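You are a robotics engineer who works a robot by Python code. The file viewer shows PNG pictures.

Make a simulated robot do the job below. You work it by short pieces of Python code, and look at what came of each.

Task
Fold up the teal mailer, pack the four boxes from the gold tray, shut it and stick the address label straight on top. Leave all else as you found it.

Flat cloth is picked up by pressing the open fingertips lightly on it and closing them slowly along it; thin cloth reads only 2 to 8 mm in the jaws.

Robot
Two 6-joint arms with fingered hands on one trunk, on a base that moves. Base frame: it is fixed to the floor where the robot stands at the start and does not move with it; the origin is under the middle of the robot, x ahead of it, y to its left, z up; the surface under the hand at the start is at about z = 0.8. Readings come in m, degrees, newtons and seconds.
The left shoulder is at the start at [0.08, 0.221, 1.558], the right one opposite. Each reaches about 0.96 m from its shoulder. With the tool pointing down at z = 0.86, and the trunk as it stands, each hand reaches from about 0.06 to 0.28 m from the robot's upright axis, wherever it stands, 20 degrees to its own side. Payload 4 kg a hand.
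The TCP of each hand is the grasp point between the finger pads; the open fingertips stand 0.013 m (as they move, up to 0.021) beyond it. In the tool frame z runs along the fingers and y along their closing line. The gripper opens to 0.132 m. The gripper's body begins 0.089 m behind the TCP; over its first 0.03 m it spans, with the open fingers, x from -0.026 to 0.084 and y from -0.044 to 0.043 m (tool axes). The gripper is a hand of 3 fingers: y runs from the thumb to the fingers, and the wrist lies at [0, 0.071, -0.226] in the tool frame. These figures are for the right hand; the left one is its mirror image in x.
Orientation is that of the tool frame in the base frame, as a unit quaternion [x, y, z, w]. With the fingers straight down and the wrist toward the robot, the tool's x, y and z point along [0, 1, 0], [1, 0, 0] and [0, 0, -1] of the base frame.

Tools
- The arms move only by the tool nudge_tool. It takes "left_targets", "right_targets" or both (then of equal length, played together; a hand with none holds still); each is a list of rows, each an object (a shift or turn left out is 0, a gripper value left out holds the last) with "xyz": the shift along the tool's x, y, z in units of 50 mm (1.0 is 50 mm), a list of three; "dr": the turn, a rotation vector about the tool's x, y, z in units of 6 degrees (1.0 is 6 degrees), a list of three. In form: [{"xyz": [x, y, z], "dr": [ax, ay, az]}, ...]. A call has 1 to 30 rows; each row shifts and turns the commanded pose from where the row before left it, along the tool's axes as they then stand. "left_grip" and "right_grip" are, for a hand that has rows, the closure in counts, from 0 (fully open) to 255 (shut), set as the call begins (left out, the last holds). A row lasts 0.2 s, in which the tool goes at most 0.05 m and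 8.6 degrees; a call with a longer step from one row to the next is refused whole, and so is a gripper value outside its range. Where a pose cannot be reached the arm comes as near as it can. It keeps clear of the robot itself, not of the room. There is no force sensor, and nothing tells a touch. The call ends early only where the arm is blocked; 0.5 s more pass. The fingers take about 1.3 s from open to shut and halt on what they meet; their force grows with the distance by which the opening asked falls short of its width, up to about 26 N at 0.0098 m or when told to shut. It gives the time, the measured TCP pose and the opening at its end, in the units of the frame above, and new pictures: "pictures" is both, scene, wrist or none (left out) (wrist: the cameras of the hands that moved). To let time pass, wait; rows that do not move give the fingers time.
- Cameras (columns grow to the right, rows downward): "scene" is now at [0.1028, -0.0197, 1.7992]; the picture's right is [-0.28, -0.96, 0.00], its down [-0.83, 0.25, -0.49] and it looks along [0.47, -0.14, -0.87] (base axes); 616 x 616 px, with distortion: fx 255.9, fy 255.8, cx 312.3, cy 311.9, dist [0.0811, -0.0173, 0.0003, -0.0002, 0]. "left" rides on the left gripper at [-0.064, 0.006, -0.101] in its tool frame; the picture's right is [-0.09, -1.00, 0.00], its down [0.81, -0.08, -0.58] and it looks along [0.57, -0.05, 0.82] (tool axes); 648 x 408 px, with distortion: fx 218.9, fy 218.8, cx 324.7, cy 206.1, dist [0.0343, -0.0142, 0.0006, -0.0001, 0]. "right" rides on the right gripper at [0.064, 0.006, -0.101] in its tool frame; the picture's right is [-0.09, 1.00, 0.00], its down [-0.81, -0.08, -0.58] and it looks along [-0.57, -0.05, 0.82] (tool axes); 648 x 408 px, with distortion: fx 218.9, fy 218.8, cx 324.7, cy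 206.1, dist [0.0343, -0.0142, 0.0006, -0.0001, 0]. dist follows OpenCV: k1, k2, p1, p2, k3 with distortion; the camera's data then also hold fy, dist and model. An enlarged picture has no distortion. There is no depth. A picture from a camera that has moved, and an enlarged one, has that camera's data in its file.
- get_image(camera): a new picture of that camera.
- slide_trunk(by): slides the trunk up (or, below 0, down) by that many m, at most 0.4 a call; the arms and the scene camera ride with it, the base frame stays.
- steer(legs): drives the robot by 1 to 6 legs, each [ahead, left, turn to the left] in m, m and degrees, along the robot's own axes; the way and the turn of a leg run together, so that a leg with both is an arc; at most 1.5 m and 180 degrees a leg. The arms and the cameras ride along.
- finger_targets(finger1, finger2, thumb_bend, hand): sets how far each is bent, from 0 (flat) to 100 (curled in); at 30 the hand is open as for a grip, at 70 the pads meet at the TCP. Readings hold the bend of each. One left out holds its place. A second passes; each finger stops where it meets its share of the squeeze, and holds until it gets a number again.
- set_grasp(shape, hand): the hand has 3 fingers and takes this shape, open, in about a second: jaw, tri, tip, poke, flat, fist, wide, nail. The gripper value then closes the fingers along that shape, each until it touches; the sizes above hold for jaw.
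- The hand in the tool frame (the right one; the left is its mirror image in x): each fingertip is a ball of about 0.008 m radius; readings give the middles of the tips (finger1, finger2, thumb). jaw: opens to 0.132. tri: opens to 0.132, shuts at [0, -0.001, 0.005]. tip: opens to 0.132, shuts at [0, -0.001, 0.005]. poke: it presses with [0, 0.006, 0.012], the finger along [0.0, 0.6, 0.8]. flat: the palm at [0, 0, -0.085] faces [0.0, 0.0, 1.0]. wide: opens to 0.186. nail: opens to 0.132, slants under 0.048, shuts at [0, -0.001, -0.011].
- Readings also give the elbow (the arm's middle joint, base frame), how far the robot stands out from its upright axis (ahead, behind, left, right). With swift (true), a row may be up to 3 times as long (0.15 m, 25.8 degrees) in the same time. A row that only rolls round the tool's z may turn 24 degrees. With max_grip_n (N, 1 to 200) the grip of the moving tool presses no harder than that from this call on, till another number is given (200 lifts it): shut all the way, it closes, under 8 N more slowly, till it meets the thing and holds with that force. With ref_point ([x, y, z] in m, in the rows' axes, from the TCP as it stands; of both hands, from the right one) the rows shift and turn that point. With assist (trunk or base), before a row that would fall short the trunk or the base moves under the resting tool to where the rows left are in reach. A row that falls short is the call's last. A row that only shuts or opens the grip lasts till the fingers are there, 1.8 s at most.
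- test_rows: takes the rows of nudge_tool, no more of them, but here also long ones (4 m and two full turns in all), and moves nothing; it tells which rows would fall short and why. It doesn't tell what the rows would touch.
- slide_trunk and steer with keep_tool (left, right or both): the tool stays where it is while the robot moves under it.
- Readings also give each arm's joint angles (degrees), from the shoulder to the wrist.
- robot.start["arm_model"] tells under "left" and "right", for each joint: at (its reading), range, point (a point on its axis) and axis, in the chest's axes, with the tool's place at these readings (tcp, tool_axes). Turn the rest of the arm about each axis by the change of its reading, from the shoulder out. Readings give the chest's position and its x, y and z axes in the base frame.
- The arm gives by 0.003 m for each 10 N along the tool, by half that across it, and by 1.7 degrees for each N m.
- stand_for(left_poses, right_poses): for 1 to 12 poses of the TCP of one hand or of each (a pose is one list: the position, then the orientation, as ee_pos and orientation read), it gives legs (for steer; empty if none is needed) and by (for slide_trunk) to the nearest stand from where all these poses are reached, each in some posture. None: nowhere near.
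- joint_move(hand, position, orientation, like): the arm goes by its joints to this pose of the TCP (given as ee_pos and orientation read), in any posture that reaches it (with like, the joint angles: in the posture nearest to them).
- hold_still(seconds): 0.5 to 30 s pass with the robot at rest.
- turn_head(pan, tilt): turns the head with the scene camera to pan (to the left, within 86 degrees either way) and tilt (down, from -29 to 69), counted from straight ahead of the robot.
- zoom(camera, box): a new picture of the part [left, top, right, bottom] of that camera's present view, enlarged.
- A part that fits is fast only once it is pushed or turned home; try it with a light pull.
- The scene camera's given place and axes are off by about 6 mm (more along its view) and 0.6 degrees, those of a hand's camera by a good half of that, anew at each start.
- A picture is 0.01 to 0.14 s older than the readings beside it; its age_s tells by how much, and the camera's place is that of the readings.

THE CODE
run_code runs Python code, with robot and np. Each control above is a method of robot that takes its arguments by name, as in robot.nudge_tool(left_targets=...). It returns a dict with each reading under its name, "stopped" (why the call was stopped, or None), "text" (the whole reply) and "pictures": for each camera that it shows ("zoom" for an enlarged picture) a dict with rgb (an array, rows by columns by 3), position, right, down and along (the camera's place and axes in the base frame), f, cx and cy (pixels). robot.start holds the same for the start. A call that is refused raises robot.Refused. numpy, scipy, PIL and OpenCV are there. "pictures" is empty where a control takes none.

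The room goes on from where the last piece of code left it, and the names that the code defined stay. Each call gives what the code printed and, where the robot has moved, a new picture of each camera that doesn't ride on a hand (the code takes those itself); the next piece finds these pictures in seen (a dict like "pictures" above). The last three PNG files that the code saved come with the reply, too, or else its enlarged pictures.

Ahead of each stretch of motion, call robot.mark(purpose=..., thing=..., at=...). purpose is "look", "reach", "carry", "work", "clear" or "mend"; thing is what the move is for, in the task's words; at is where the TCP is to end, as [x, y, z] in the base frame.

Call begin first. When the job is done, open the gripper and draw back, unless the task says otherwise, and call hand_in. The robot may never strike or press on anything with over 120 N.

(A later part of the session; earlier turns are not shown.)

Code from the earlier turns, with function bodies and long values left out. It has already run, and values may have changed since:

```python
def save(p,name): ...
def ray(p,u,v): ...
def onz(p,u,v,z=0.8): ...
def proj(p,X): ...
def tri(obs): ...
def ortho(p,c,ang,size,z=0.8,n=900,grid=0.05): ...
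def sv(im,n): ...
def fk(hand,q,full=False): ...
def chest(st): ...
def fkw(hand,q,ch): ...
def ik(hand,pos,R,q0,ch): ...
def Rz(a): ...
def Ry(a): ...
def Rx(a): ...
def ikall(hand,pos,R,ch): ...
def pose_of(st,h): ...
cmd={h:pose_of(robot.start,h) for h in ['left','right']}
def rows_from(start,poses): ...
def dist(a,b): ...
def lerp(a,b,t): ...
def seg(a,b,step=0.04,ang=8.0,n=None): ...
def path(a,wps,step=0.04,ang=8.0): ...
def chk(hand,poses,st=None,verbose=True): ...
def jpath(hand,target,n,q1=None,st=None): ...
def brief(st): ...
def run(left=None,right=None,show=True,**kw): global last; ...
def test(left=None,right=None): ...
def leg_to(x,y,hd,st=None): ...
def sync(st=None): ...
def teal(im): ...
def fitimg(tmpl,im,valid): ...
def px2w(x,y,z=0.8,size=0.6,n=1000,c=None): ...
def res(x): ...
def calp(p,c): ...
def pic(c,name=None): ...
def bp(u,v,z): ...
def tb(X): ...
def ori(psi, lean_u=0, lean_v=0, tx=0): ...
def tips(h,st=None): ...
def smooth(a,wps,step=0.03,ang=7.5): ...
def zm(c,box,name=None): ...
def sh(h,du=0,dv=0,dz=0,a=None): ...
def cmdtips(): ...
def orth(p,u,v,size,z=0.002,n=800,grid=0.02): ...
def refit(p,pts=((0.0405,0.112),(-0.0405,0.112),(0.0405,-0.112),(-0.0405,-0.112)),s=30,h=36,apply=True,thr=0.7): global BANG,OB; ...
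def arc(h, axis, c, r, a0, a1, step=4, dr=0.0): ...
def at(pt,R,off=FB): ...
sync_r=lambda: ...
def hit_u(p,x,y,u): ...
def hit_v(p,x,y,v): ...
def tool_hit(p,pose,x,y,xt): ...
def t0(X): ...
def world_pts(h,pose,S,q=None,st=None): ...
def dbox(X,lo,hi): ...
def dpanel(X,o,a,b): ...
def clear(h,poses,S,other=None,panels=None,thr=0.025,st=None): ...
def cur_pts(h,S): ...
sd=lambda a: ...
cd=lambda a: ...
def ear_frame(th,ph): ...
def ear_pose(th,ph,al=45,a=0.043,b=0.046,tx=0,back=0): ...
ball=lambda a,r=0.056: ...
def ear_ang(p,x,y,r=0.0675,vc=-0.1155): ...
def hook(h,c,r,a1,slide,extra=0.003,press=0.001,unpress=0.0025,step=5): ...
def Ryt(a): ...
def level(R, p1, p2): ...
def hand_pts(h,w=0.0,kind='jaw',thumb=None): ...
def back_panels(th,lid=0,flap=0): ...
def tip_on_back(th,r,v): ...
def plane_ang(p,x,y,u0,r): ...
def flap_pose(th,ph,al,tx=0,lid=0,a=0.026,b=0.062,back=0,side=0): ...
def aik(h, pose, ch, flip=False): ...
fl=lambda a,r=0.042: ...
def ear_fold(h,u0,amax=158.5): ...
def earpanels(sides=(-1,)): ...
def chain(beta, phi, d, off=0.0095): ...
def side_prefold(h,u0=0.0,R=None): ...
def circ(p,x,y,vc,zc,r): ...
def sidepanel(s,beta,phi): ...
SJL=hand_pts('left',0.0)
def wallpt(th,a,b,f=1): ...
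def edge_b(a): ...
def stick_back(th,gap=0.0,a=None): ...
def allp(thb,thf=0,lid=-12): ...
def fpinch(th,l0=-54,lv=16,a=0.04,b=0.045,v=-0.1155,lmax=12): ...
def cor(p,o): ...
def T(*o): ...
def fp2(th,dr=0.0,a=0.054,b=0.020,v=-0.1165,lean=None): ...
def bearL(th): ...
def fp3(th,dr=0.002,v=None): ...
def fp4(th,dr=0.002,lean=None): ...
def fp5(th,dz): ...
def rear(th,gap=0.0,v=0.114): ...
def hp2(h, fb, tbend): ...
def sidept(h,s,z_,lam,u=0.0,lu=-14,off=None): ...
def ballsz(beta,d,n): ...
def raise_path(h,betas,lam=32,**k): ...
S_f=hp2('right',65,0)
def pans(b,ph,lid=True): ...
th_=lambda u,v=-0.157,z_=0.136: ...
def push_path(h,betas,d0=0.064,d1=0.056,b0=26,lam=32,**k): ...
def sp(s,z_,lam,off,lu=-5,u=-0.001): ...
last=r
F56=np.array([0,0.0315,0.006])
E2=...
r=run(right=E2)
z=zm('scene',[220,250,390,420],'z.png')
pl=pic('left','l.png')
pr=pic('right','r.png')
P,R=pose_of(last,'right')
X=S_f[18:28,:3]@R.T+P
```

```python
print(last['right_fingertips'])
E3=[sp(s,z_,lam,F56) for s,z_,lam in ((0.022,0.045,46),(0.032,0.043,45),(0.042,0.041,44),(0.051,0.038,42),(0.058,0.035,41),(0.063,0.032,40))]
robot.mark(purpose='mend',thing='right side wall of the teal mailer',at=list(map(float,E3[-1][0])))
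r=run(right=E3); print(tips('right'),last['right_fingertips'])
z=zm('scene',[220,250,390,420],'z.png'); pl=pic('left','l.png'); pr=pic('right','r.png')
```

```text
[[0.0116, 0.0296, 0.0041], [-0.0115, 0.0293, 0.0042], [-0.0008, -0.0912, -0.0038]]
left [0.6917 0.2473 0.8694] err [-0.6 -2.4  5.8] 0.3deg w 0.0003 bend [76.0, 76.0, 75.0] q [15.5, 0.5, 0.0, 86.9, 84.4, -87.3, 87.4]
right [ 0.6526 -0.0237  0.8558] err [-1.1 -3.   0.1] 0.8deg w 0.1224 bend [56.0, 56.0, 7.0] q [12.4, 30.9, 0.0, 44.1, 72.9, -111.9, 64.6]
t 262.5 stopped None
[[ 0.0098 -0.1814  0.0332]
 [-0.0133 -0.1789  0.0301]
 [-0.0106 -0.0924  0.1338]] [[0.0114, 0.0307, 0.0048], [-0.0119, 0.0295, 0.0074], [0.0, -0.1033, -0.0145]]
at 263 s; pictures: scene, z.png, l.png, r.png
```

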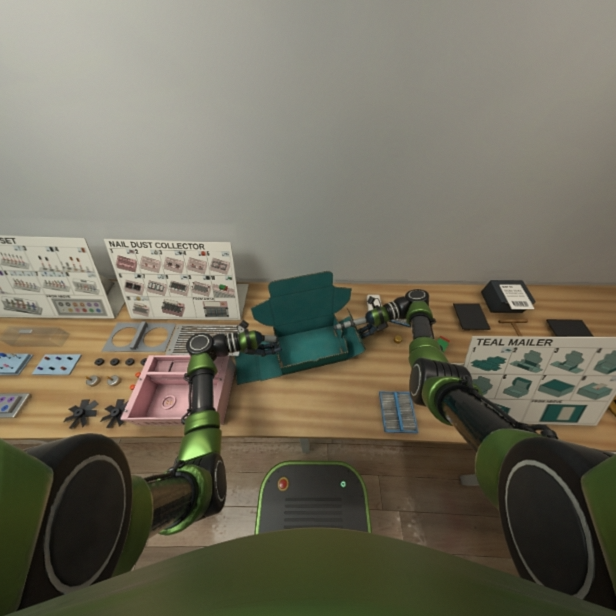

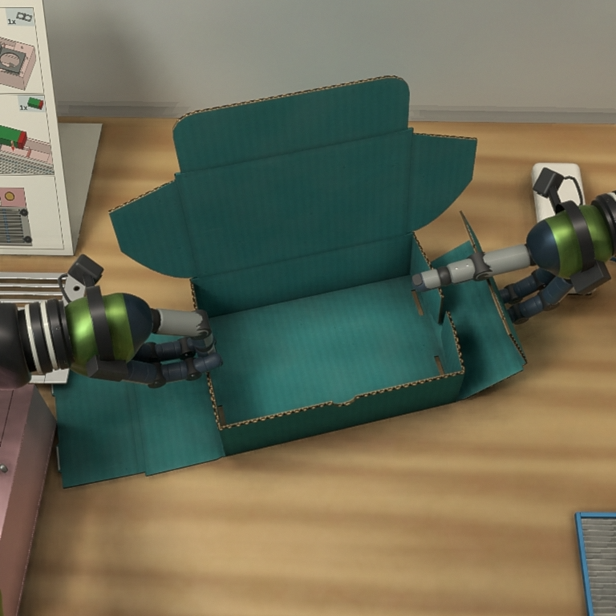

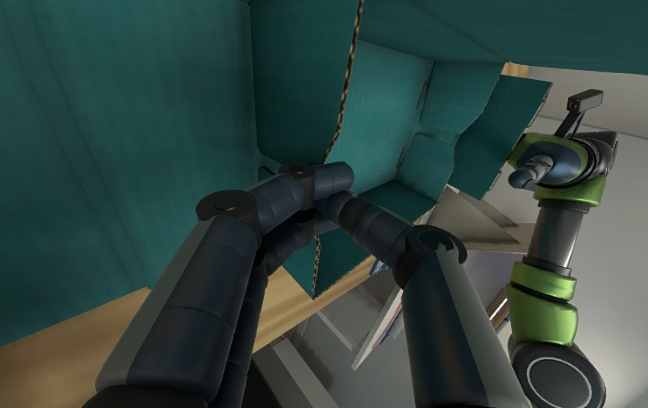

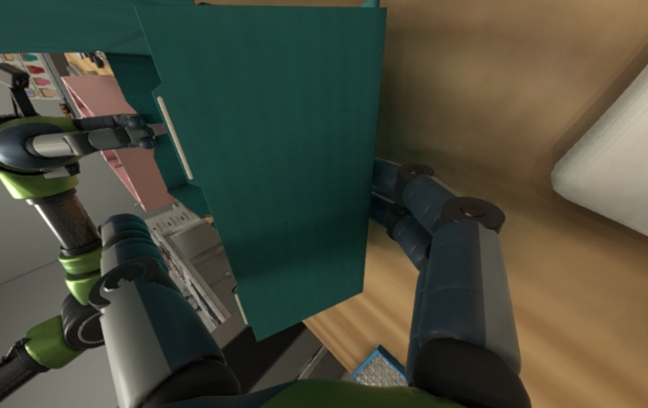

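```python
P0=cmd['left']
Ls=[sh('left',0,dv,dz,P0) for dv,dz in ((0,0.0025),(0,0.0042),(-0.004,0.0042),(-0.009,0.004),(-0.013,0.0035),(-0.016,0.003),(-0.016,0.001),(-0.016,-0.001))]
robot.mark(purpose='work',thing='left ears of the teal mailer (hold the base down)',at=list(map(float,Ls[-1][0])))
r=run(left=Ls); print(tips('left'))
z=zm('scene',[220,250,390,420],'z.png'); pl=pic('left','l.png'); z3=zm('left',[220,0,400,320],'z3.png'); z2=zm('scene',[255,320,305,370],'z2.png')
```

```text
left [0.6881 0.2312 0.8688] err [-2.2 -2.6  6.2] 0.3deg w 0.0003 bend [76.0, 76.0, 75.0] q [13.0, 0.4, 0.0, 86.8, 84.6, -84.9, 87.5]
right [ 0.6525 -0.0237  0.8557] err [-1.2 -3.  -0. ] 0.7deg w 0.1223 bend [56.0, 56.0, 7.0] q [12.4, 30.8, 0.0, 44.1, 72.9, -111.9, 64.6]
t 264.4 stopped None
[[ 0.0114  0.0931  0.0712]
 [-0.0119  0.0914  0.0718]
 [-0.0006  0.0957  0.068 ]]
at 264 s; pictures: scene, l.png, z3.png, z2.png
```

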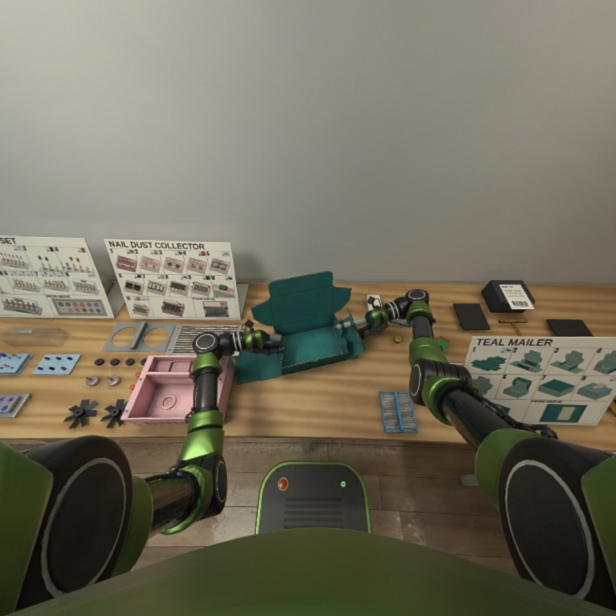

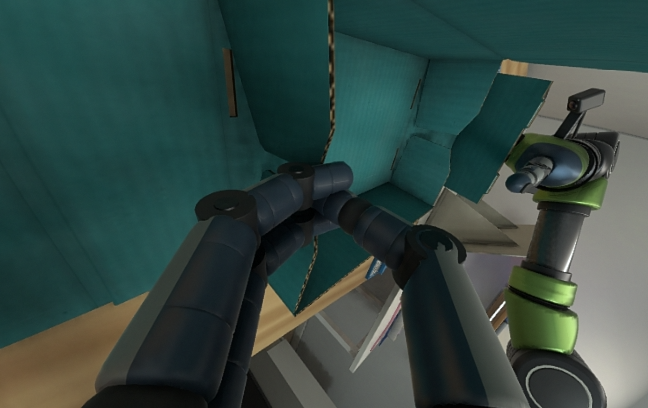

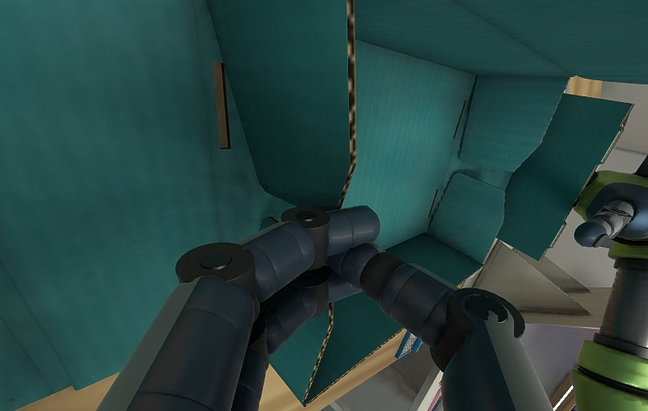

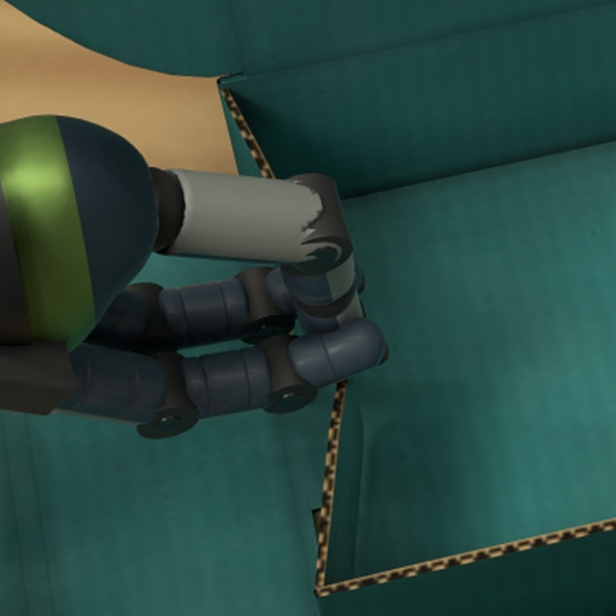

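```python
def arc(b): return sp(*ballsz(b,np.interp(b,[35,90],[0.068,0.060]),0.0095),np.interp(b,[35,90],[40,44]),F56)
robot.mark(purpose='work',thing='right side wall of the teal mailer',at=list(map(float,arc(90)[0])))
r=run(right=[arc(b) for b in (40,46,52,58,64,69)]); print(tips('right'),last['right_fingertips'])
z=zm('scene',[220,250,390,420],'z.png'); pl=pic('left','l.png'); pr=pic('right','r.png')
```

```text
left [0.6879 0.2308 0.8684] err [-2.4 -3.   5.8] 0.3deg w 0.0003 bend [76.0, 76.0, 75.0] q [13.0, 0.5, 0.0, 86.7, 84.6, -84.8, 87.5]
right [0.6561 0.0065 0.8817] err [-1.3 -3.   0.6] 0.4deg w 0.1224 bend [56.0, 56.0, 7.0] q [9.9, 26.7, 0.0, 54.2, 78.0, -111.6, 72.3]
t 266.2 stopped None
[[ 0.0101 -0.1505  0.058 ]
 [-0.0137 -0.1477  0.0555]
 [-0.0105 -0.0643  0.1617]] [[0.012, 0.0312, 0.0051], [-0.0119, 0.0295, 0.0074], [0.0, -0.1033, -0.0145]]
at 266 s; pictures: scene, z.png, l.png, r.png
```

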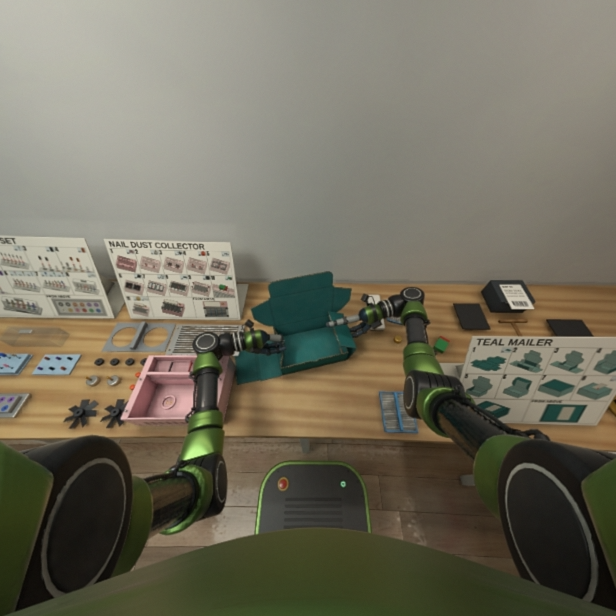

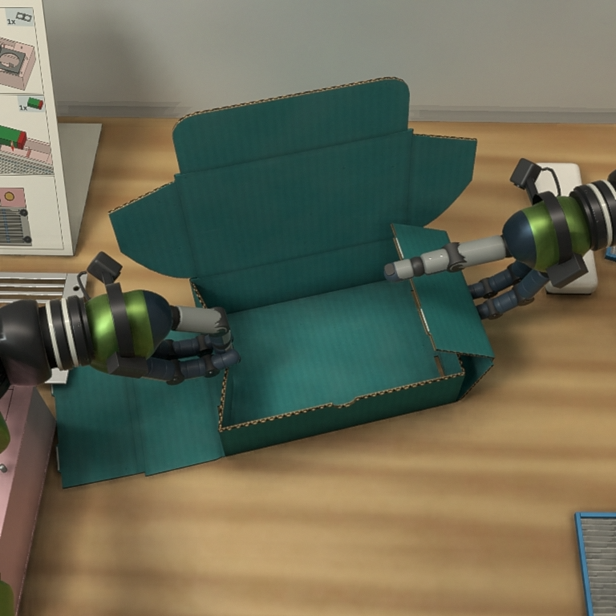

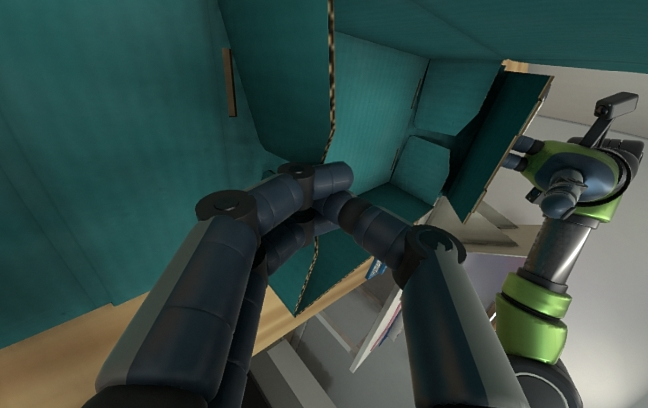

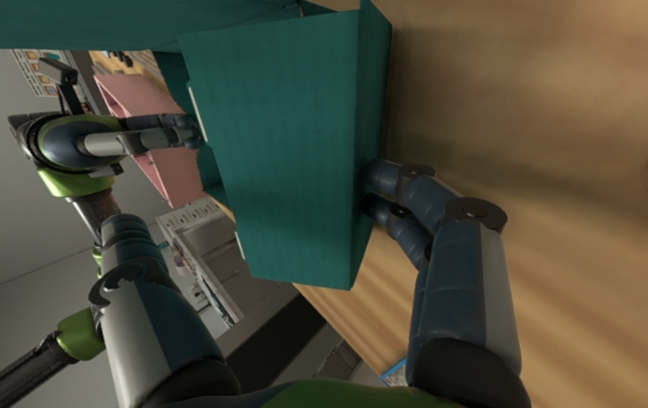

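```python
r=run(right=[arc(b) for b in (74,80,85,89,91)]); print(tips('right'),last['right_fingertips'])
z=zm('scene',[220,250,390,420],'z.png'); pl=pic('left','l.png'); pr=pic('right','r.png')
```

```text
left [0.6879 0.2308 0.8683] err [-2.4 -3.   5.7] 0.3deg w 0.0003 bend [76.0, 76.0, 75.0] q [13.0, 0.5, 0.0, 86.7, 84.6, -84.8, 87.5]
right [0.6594 0.0287 0.8873] err [-0.8 -3.   1. ] 0.4deg w 0.1225 bend [56.0, 55.0, 7.0] q [8.0, 25.3, 0.0, 56.5, 80.3, -110.3, 74.2]
t 267.9 stopped None
[[ 0.0106 -0.1274  0.063 ]
 [-0.0132 -0.1273  0.06  ]
 [-0.0101 -0.0442  0.1692]] [[0.012, 0.0312, 0.0051], [-0.012, 0.0319, 0.006], [0.0, -0.1033, -0.0145]]
at 268 s; pictures: scene, z.png, l.png, r.png
```

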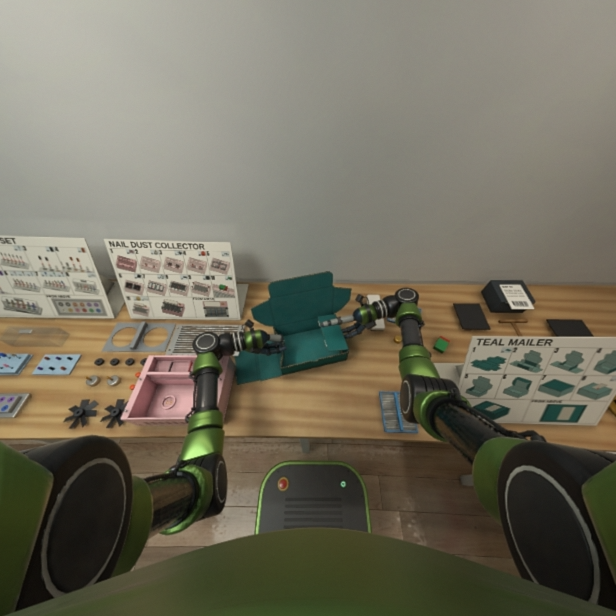

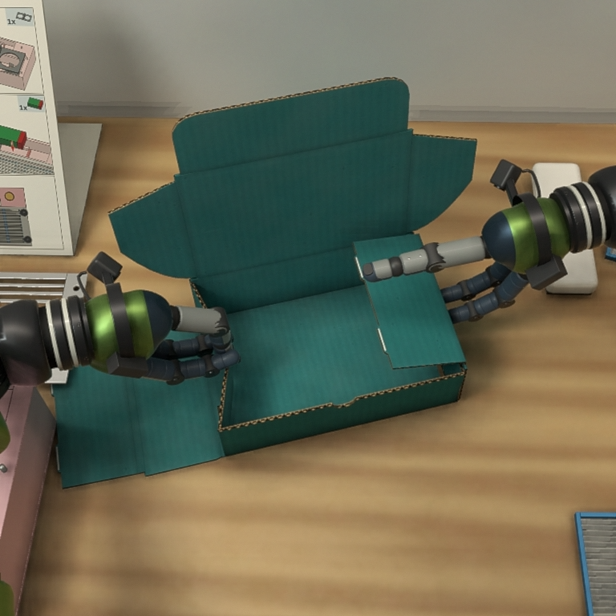

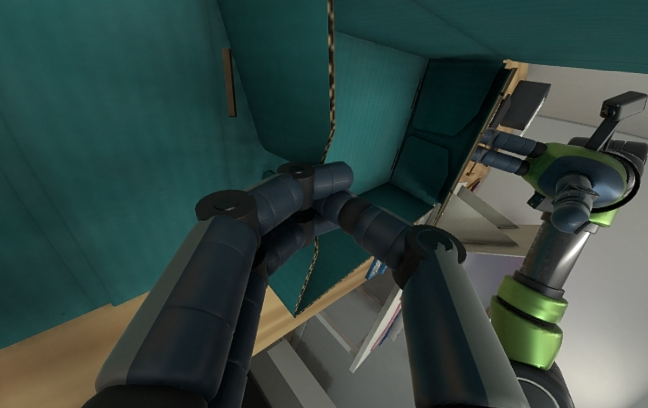

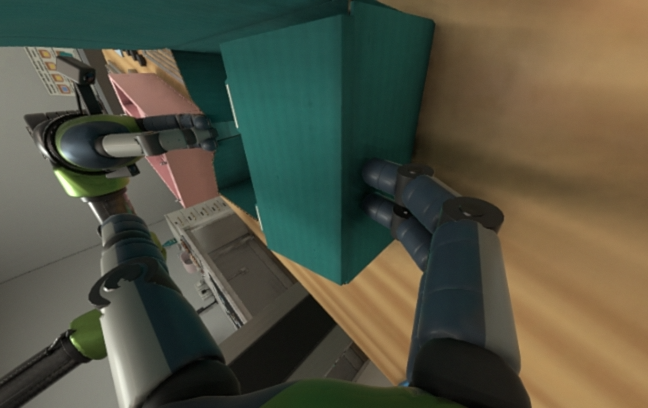

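```python
print('tip rear',T((z,355,242),(pr,220,42)),'tip front',T((z,393,368),(pr,268,246)),'spine front',T((z,466,364),(pr,343,285)))
r=robot.finger_targets(thumb_bend=56,hand='right'); last=r
print(r['right_fingertips'],r['right_bend']); print(tips('right'))
pr=pic('right','r.png')
```

```text
tip rear (array([ 0.0719, -0.0515,  0.0966]), 0.0009) tip front (array([-0.0692, -0.0499,  0.0959]), 0.0003) spine front (array([-0.0746, -0.1202,  0.0796]), 0.0006)
[[0.0118, 0.031, 0.0063], [-0.0119, 0.0281, 0.0054], [-0.0008, -0.0357, 0.0044]] [56.0, 58.0, 56.0]
[[ 0.0106 -0.1276  0.061 ]
 [-0.0132 -0.1262  0.0617]
 [-0.0059 -0.0809  0.1075]]
at 269 s; pictures: scene, r.png
```

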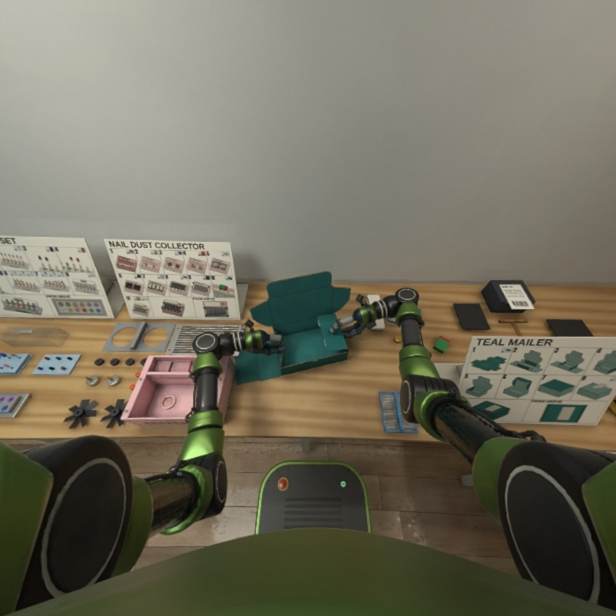

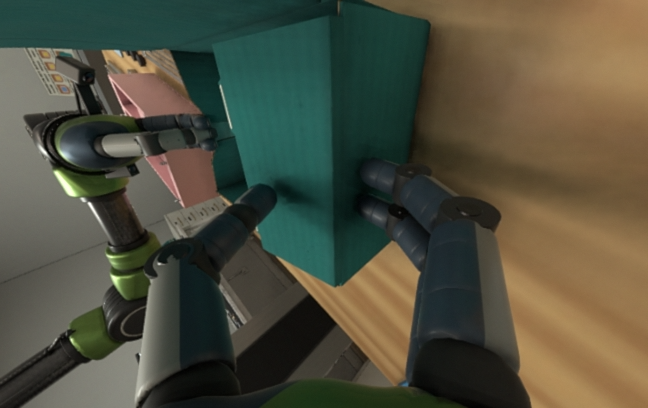

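```python
G=[sp(0.0085,np.interp(l,[0,25,44],[0.043,0.055,0.061]),l,F56,lu=np.interp(l,[0,44],[-9,-5])) for l in np.linspace(39,0,8)]
clear('right',G,hp2('right',56,56),other=cur_pts('left',SJL),panels={k:v for k,v in back_panels(85,0,3).items() if 'ear' not in k})
robot.mark(purpose='work',thing='right inner wall of the teal mailer',at=list(map(float,G[-1][0])))
r=run(right=G); print(tips('right'),last['right_fingertips'])
z=zm('scene',[220,250,390,420],'z.png'); pl=pic('left','l.png'); pr=pic('right','r.png')
```

```text
right n 8 worst 0.0000 min [  -8.   14.   60.   41. -108.   75.] max [  6.  24.  85.  77. -93.  86.] end [ -8.  14.  85.  41. -93.  86.]
  clear (m,row,sphere): {'lid': (0.0238, 6, 33), 'flapR': (0.0134, 0, 33)} max joint step [3. 2. 6. 6. 2. 2.]
left [0.6891 0.2305 0.8677] err [-1.2 -3.3  5.1] 0.3deg w 0.0003 bend [76.0, 76.0, 75.0] q [13.0, 0.5, 0.0, 86.6, 84.6, -84.8, 87.4]
right [0.6607 0.043  0.8486] err [-2.4 -1.4  0.7] 0.3deg w 0.0515 bend [56.0, 55.0, 56.0] q [-8.1, 13.3, 0.0, 86.1, 41.0, -94.2, 85.9]
t 271.6 stopped None
[[ 0.0086 -0.1262  0.0457]
 [-0.015  -0.1266  0.0414]
 [-0.003  -0.0594  0.0444]] [[0.0119, 0.0321, 0.0047], [-0.0121, 0.0325, 0.0053], [0.0003, -0.0347, 0.0044]]
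at 272 s; pictures: scene, z.png, l.png, r.png
```

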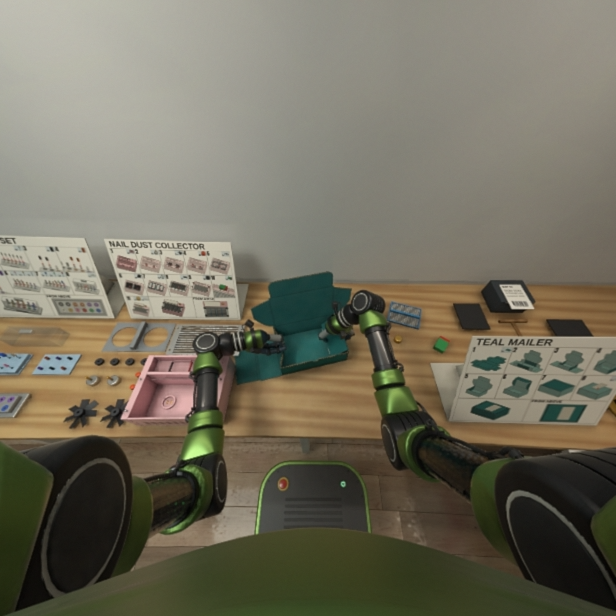

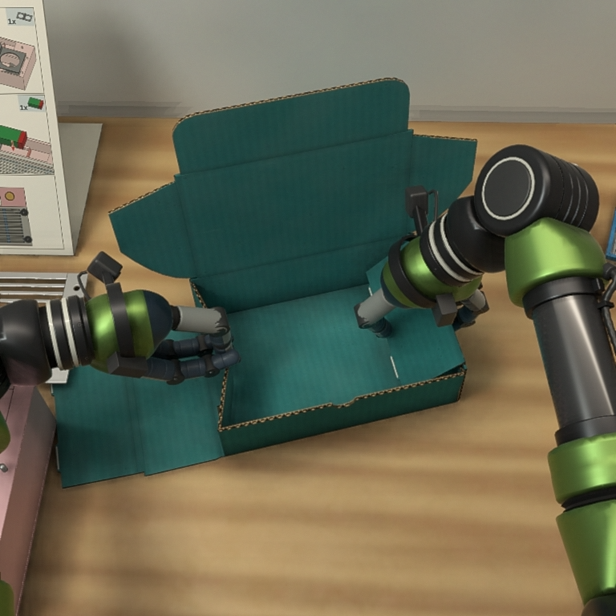

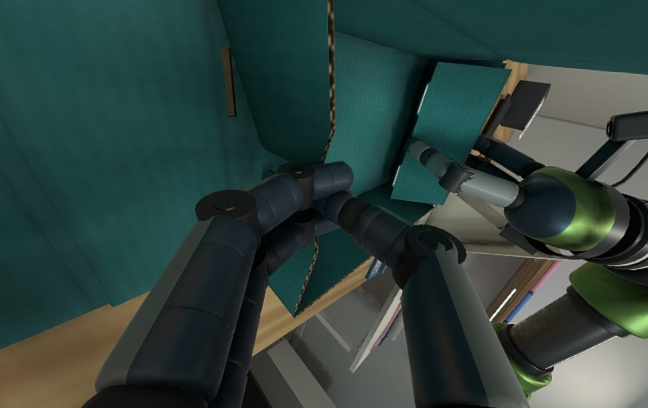

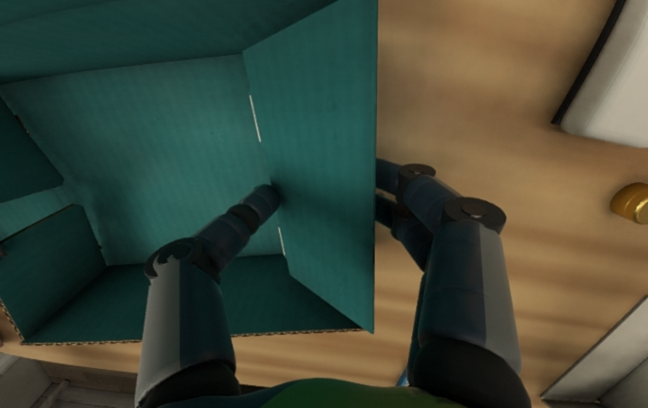

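```python
r=robot.finger_targets(thumb_bend=88,hand='right'); last=r; brief(r)
print(r['right_fingertips'],r['right_bend']); print(tips('right'))
z=zm('scene',[220,250,390,420],'z.png'); pl=pic('left','l.png'); pr=pic('right','r.png')
```

```text
left [0.6878 0.2312 0.8669] err [-2.5 -2.6  4.3] 0.3deg w 0.0003 bend [76.0, 76.0, 75.0] q [13.0, 0.5, 0.0, 86.4, 84.6, -84.8, 87.2]
right [0.6627 0.0439 0.8493] err [-0.4 -0.5  1.4] 0.4deg w 0.0393 bend [54.0, 54.0, 65.0] q [-8.1, 13.2, 0.0, 86.2, 41.1, -94.2, 85.9]
t 273.2 stopped None
[[0.0125, 0.0333, 0.004], [-0.012, 0.0346, 0.0059], [0.0005, -0.018, 0.0064]] [54.0, 54.0, 65.0]
[[ 0.011  -0.1262  0.0471]
 [-0.013  -0.1275  0.0414]
 [-0.0006 -0.0749  0.0432]]
at 273 s; pictures: scene, z.png, l.png, r.png
```

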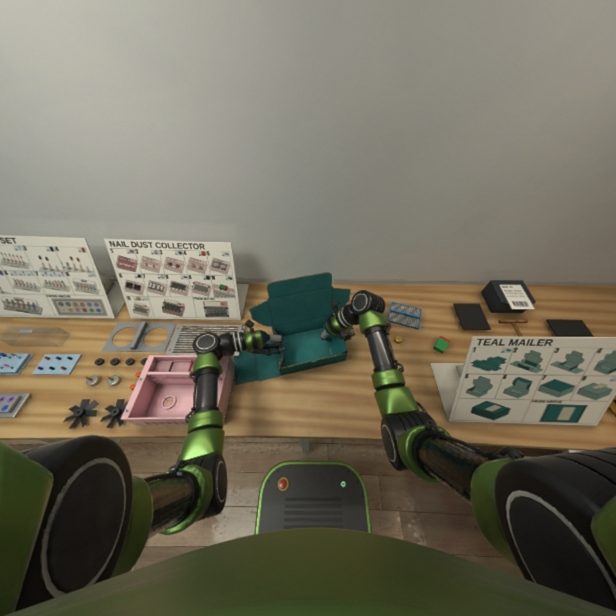

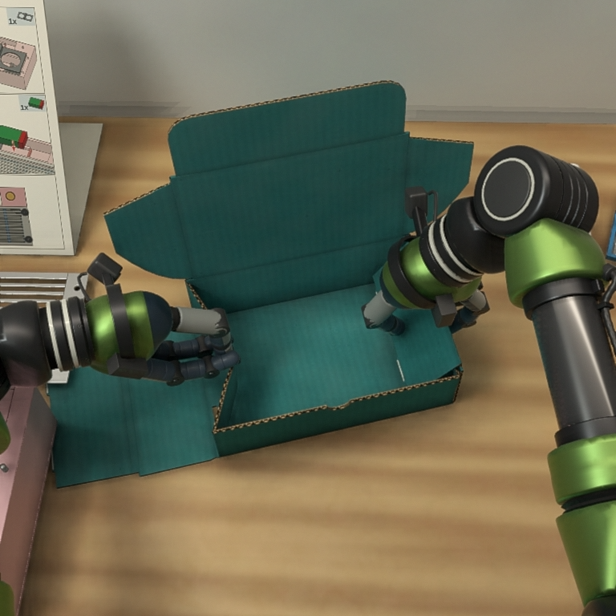

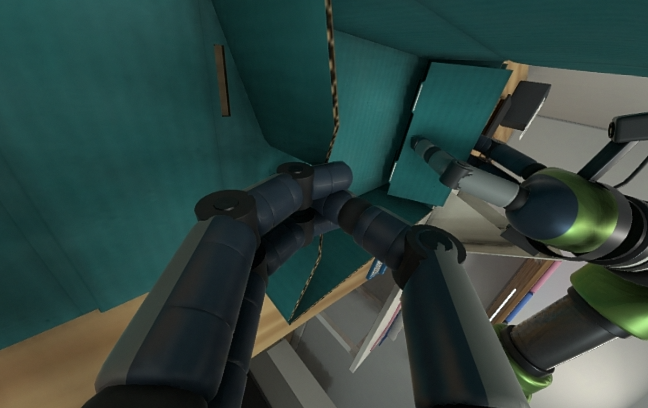

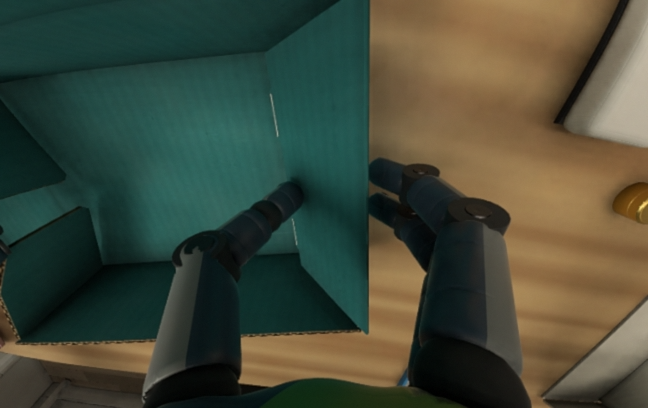

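```python
print('front top L',plane_ang(z,214,431,-0.0765,0.0725)[0],'R',plane_ang(z,461,370,-0.0765,0.0725)[0],'back top L',plane_ang(z,186,280,0.0765,0.0725)[0])
print('tip rear',T((pr,266,50),(pl,431,62)),'tip front',T((pr,301,264),(pl,390,195)),'spine front',T((pr,368,333),(z,462,364)))
z1=zm('scene',[200,325,280,405],'z1.png'); z2=zm('left',[370,40,540,220],'z2.png'); z3=zm('left',[220,40,400,330],'z3.png')
```

```text
front top L (array([-0.0798,  0.1183,  0.0734]), 92.6) R (array([-0.0761, -0.1141,  0.0736]), 89.7) back top L (array([0.0828, 0.1183, 0.0733]), 85.0)
tip rear (array([ 0.0717, -0.0721,  0.025 ]), 0.0002) tip front (array([-0.0681, -0.0715,  0.0294]), 0.0008) spine front (array([-0.0742, -0.115 ,  0.0819]), 0.0003)
at 273 s; pictures: z1.png, z2.png, z3.png
```

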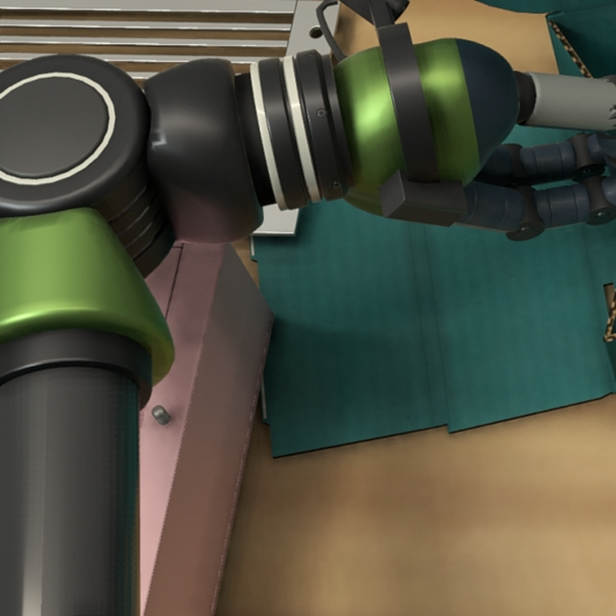

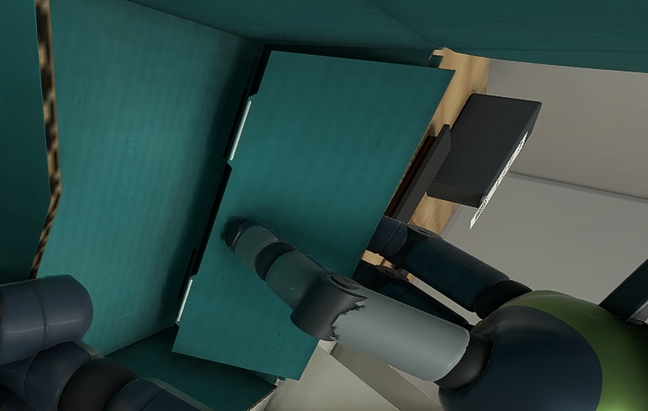

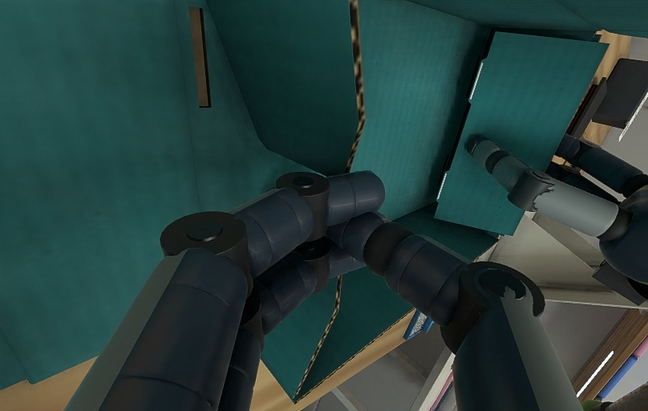

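```python
P0=cmd['right']
H1=[sh('right',0,dv,dz,P0) for dv,dz in ((-0.008,-0.002),(-0.014,-0.005),(-0.018,-0.009),(-0.018,-0.011),(-0.018,-0.012))]
robot.mark(purpose='work',thing='right inner wall of the teal mailer',at=list(map(float,H1[-1][0])))
r=run(right=H1,right_grip=255,max_grip_n=8); print(tips('right'),last['right_fingertips']); print(tips('left'))
z=zm('scene',[220,250,390,420],'z.png'); pr=pic('right','r.png'); pl=pic('left'); z2=zm('left',[370,40,540,220],'z2.png')
```

```text
left [0.6878 0.2311 0.8669] err [-2.5 -2.7  4.3] 0.3deg w 0.0003 bend [76.0, 76.0, 75.0] q [13.0, 0.5, 0.0, 86.4, 84.6, -84.8, 87.2]
right [0.6603 0.0245 0.8361] err [-0.6 -2.   0.2] 0.4deg w 0.0496 bend [67.0, 67.0, 48.0] q [-5.9, 13.6, 0.0, 83.6, 41.2, -94.0, 82.8]
t 274.8 stopped None
[[ 0.0089 -0.1342  0.0482]
 [-0.0157 -0.1339  0.0452]
 [-0.002  -0.0661  0.0327]] [[0.0126, 0.0216, -0.0104], [-0.0121, 0.0213, -0.0112], [-0.0005, -0.0464, 0.0036]]
[[ 0.0117  0.0928  0.0695]
 [-0.0131  0.0904  0.0699]
 [-0.0009  0.0955  0.0661]]
at 275 s; pictures: scene, z.png, r.png, z2.png
```

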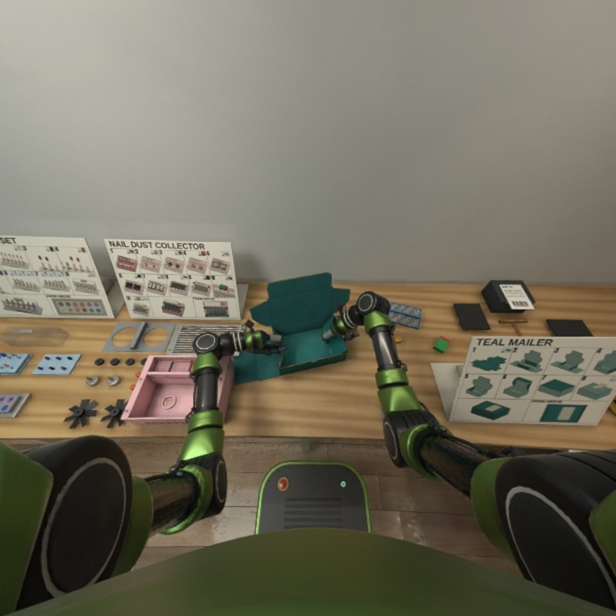

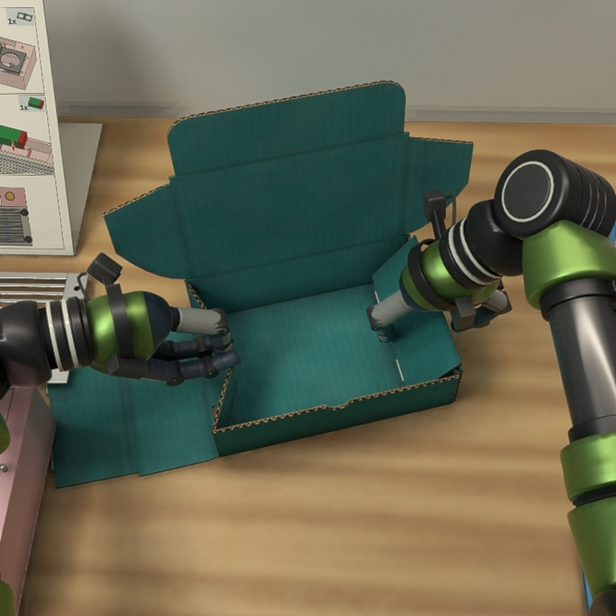

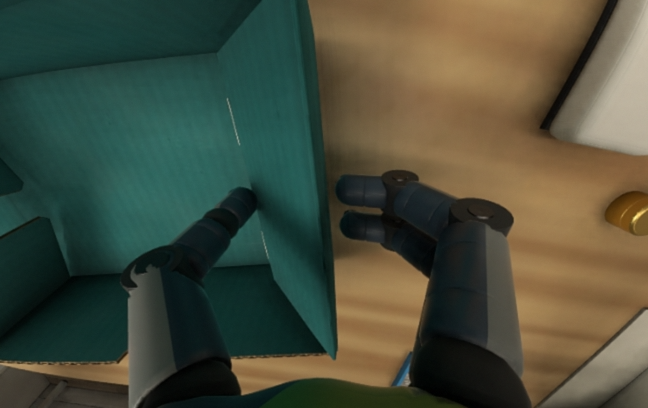

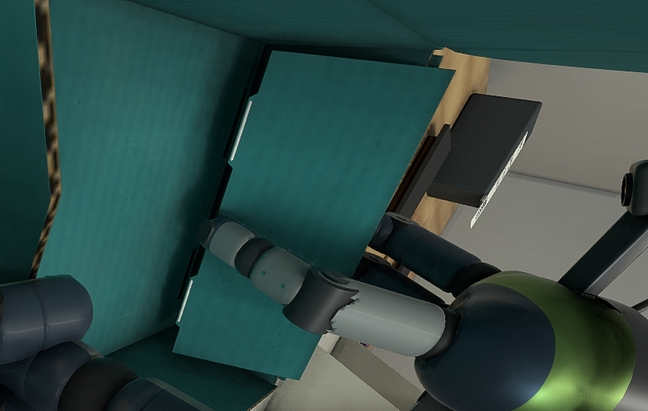

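```python
z1=zm('scene',[330,335,356,361],'z1.png'); z2=zm('right',[250,270,360,380],'z2.png'); z3=zm('left',[470,40,530,100],'z3.png')
```

```text
at 276 s; pictures: z1.png, z2.png, z3.png
```

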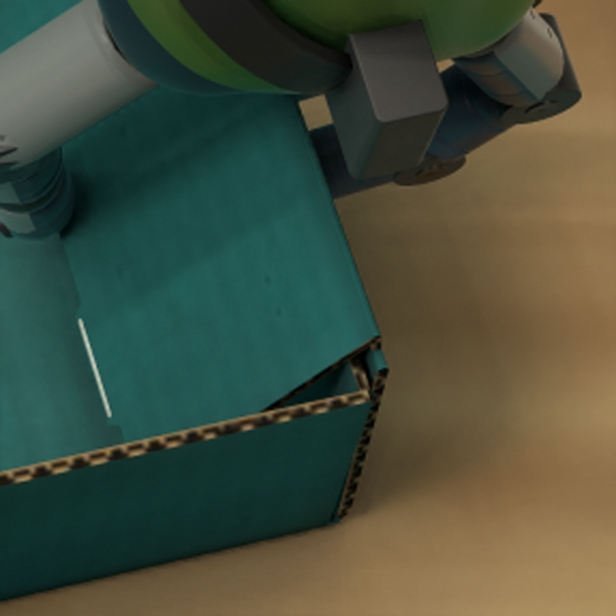

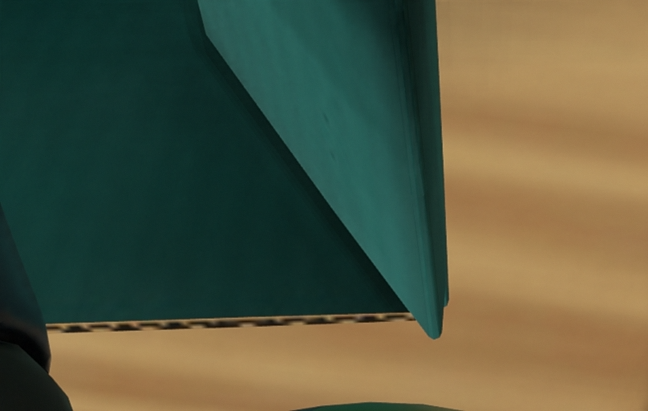

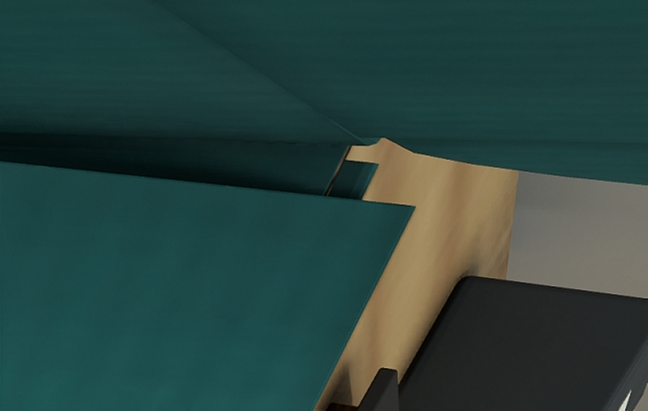

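```python
print('cam',tb(pr['position']))
for u in (-0.069,-0.071): print(u,'apex',hit_u(z2,435,339,u).round(4),'inner tip',hit_u(z2,205,35,u).round(4))
for u in (-0.074,-0.0765): print(u,'outer top',hit_u(z2,447,302,u).round(4))
print('front top',hit_u(z2,400,313,-0.0755).round(4),hit_u(z2,400,321,-0.078).round(4))
print('apex tri',T((z2,435,339),(z1,378,338)),'outer top tri',T((z2,447,302),(z1,385,372)))
for v in (-0.112,-0.115): print(v,'rear apex',hit_v(z3,415,207,v).round(4),'outer top',hit_v(z3,377,163,v).round(4),'ear root top',hit_v(z3,348,147,v).round(4))
z4=zm('left',[400,160,470,230],'z4.png'); z5=zm('right',[200,0,340,110],'z5.png')
```

```text
cam [ 0.0485 -0.1217  0.152 ]
-0.069 apex [-0.069  -0.1149  0.087 ] inner tip [-0.069  -0.0708  0.0297]
-0.071 apex [-0.071  -0.1148  0.0859] inner tip [-0.071  -0.0699  0.0276]
-0.074 outer top [-0.074  -0.1164  0.0793]
-0.0765 outer top [-0.0765 -0.1163  0.0779]
front top [-0.0755 -0.1095  0.0798] [-0.078  -0.1093  0.0794]
apex tri (array([-0.0748, -0.1141,  0.0837]), 0.0004) outer top tri (array([-0.0789, -0.1154,  0.0762]), 0.0008)
-0.112 rear apex [ 0.0741 -0.112   0.0831] outer top [ 0.0784 -0.112   0.0767] ear root top [ 0.0798 -0.112   0.0726]
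-0.115 rear apex [ 0.0743 -0.115   0.0826] outer top [ 0.0786 -0.115   0.0761] ear root top [ 0.08  -0.115  0.072]
at 276 s; pictures: z4.png, z5.png
```

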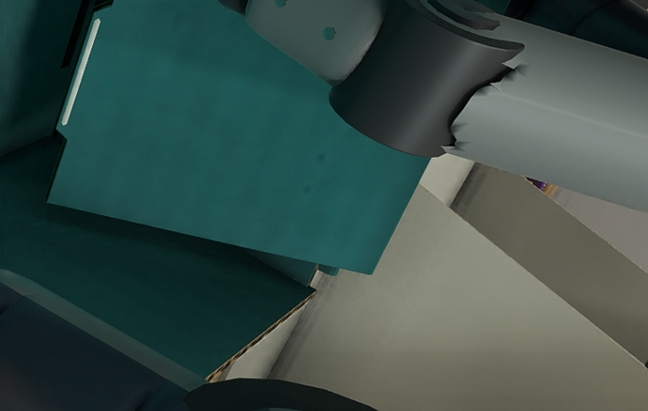

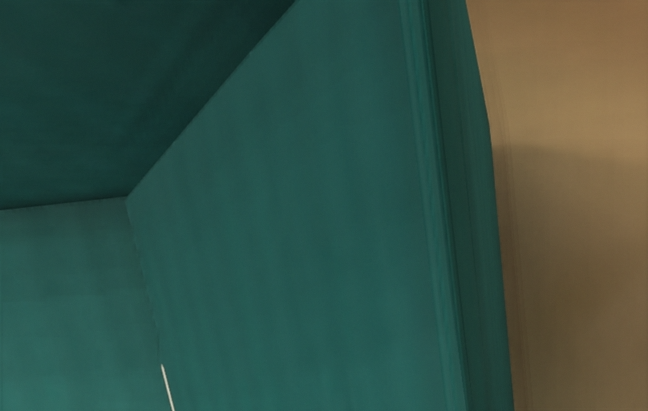

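```python
P0=cmd['right']
H2=[sh('right',0,dv,dz,P0) for dv,dz in ((0.005,0.005),(0.009,0.010),(0.009,0.012))]
r=run(right=H2,show=False)
r=run(right=[H2[-1]]*2,right_grip=255,max_grip_n=200); print(tips('right'),last['right_fingertips']); print(tips('left'))
z=zm('scene',[220,250,390,420],'z.png'); pr=pic('right','r.png'); pl=pic('left'); z2=zm('left',[370,40,540,220],'z2.png')
```

```text
left [0.6864 0.2303 0.8646] err [-3.9 -3.5  2. ] 0.2deg w 0.0003 bend [76.0, 76.0, 75.0] q [13.0, 0.4, 0.0, 86.3, 84.6, -84.8, 87.1]
right [0.6606 0.0303 0.848 ] err [-1.4 -5.1  0.1] 0.3deg w 0.0317 bend [76.0, 76.0, 52.0] q [-6.7, 13.4, 0.0, 85.8, 41.2, -94.8, 84.8]
t 277.6 stopped None
[[ 0.0075 -0.1124  0.0614]
 [-0.0165 -0.1123  0.0579]
 [-0.0023 -0.0762  0.0483]] [[0.0119, 0.0056, -0.0117], [-0.0123, 0.0055, -0.012], [0.0001, -0.0305, -0.0001]]
[[ 0.0105  0.0921  0.0665]
 [-0.0128  0.0895  0.0669]
 [-0.0019  0.0953  0.0635]]
at 278 s; pictures: scene, z.png, r.png, z2.png
```

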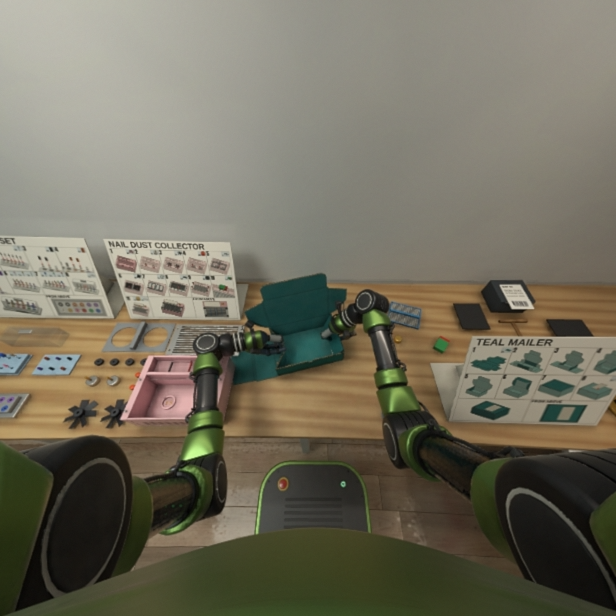

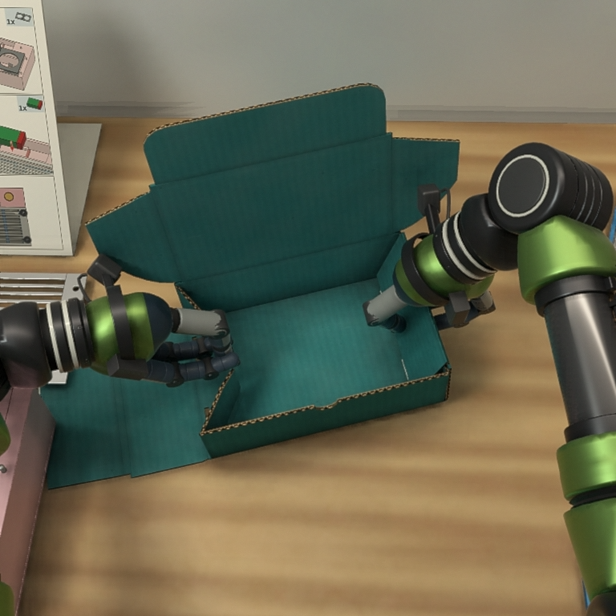

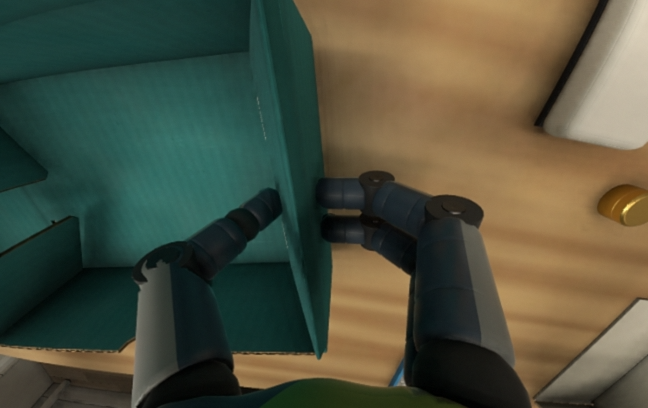

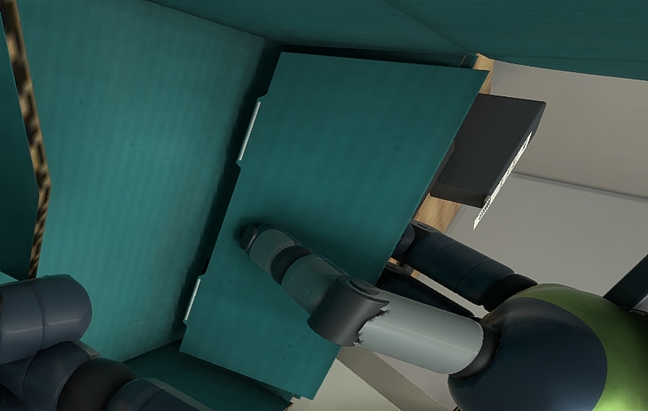

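```python
print('front top L',plane_ang(z,201,434,-0.0765,0.0725)[0],'tip front',T((pr,290,262),(z2,180,350)),'apex front',T((pr,320,358),(z2,310,400)))
P0=cmd['right']
H3=[sh('right',0,dv,dz,P0) for dv,dz in ((-0.004,-0.004),(-0.009,-0.008),(-0.014,-0.011),(-0.019,-0.013))]
robot.mark(purpose='mend',thing='teal mailer',at=list(map(float,H3[-1][0])))
r=run(right=H3); print(tips('right'),last['right_fingertips']); print(tips('left'))
z=zm('scene',[220,250,390,420],'z.png'); pr=pic('right','r.png'); pl=pic('left'); z2=zm('left',[370,40,540,220],'z2.png')
```

```text
front top L (array([-0.0797,  0.1287,  0.0735]), 92.5) tip front (array([-0.0683, -0.0759,  0.0257]), 0.0009) apex front (array([-0.0753, -0.1025,  0.0927]), 0.0011)
left [0.6882 0.2328 0.8644] err [-2.1 -1.   1.8] 0.3deg w 0.0003 bend [75.0, 76.0, 75.0] q [13.0, 0.4, 0.0, 86.2, 84.6, -84.8, 87.1]
right [0.6583 0.0148 0.8347] err [-1.3 -1.8 -0.2] 0.4deg w 0.0265 bend [79.0, 79.0, 48.0] q [-4.7, 13.7, 0.0, 83.1, 41.4, -94.3, 81.8]
t 278.9 stopped None
[[ 0.0073 -0.1224  0.0505]
 [-0.0176 -0.1219  0.0471]
 [-0.0031 -0.0898  0.0376]] [[0.0124, -0.0001, -0.014], [-0.0127, -0.0005, -0.0145], [0.0, -0.0326, -0.0027]]
[[ 0.012   0.0948  0.0663]
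 [-0.0113  0.0922  0.0668]
 [-0.0005  0.098   0.0633]]
at 279 s; pictures: scene, z.png, r.png, z2.png
```

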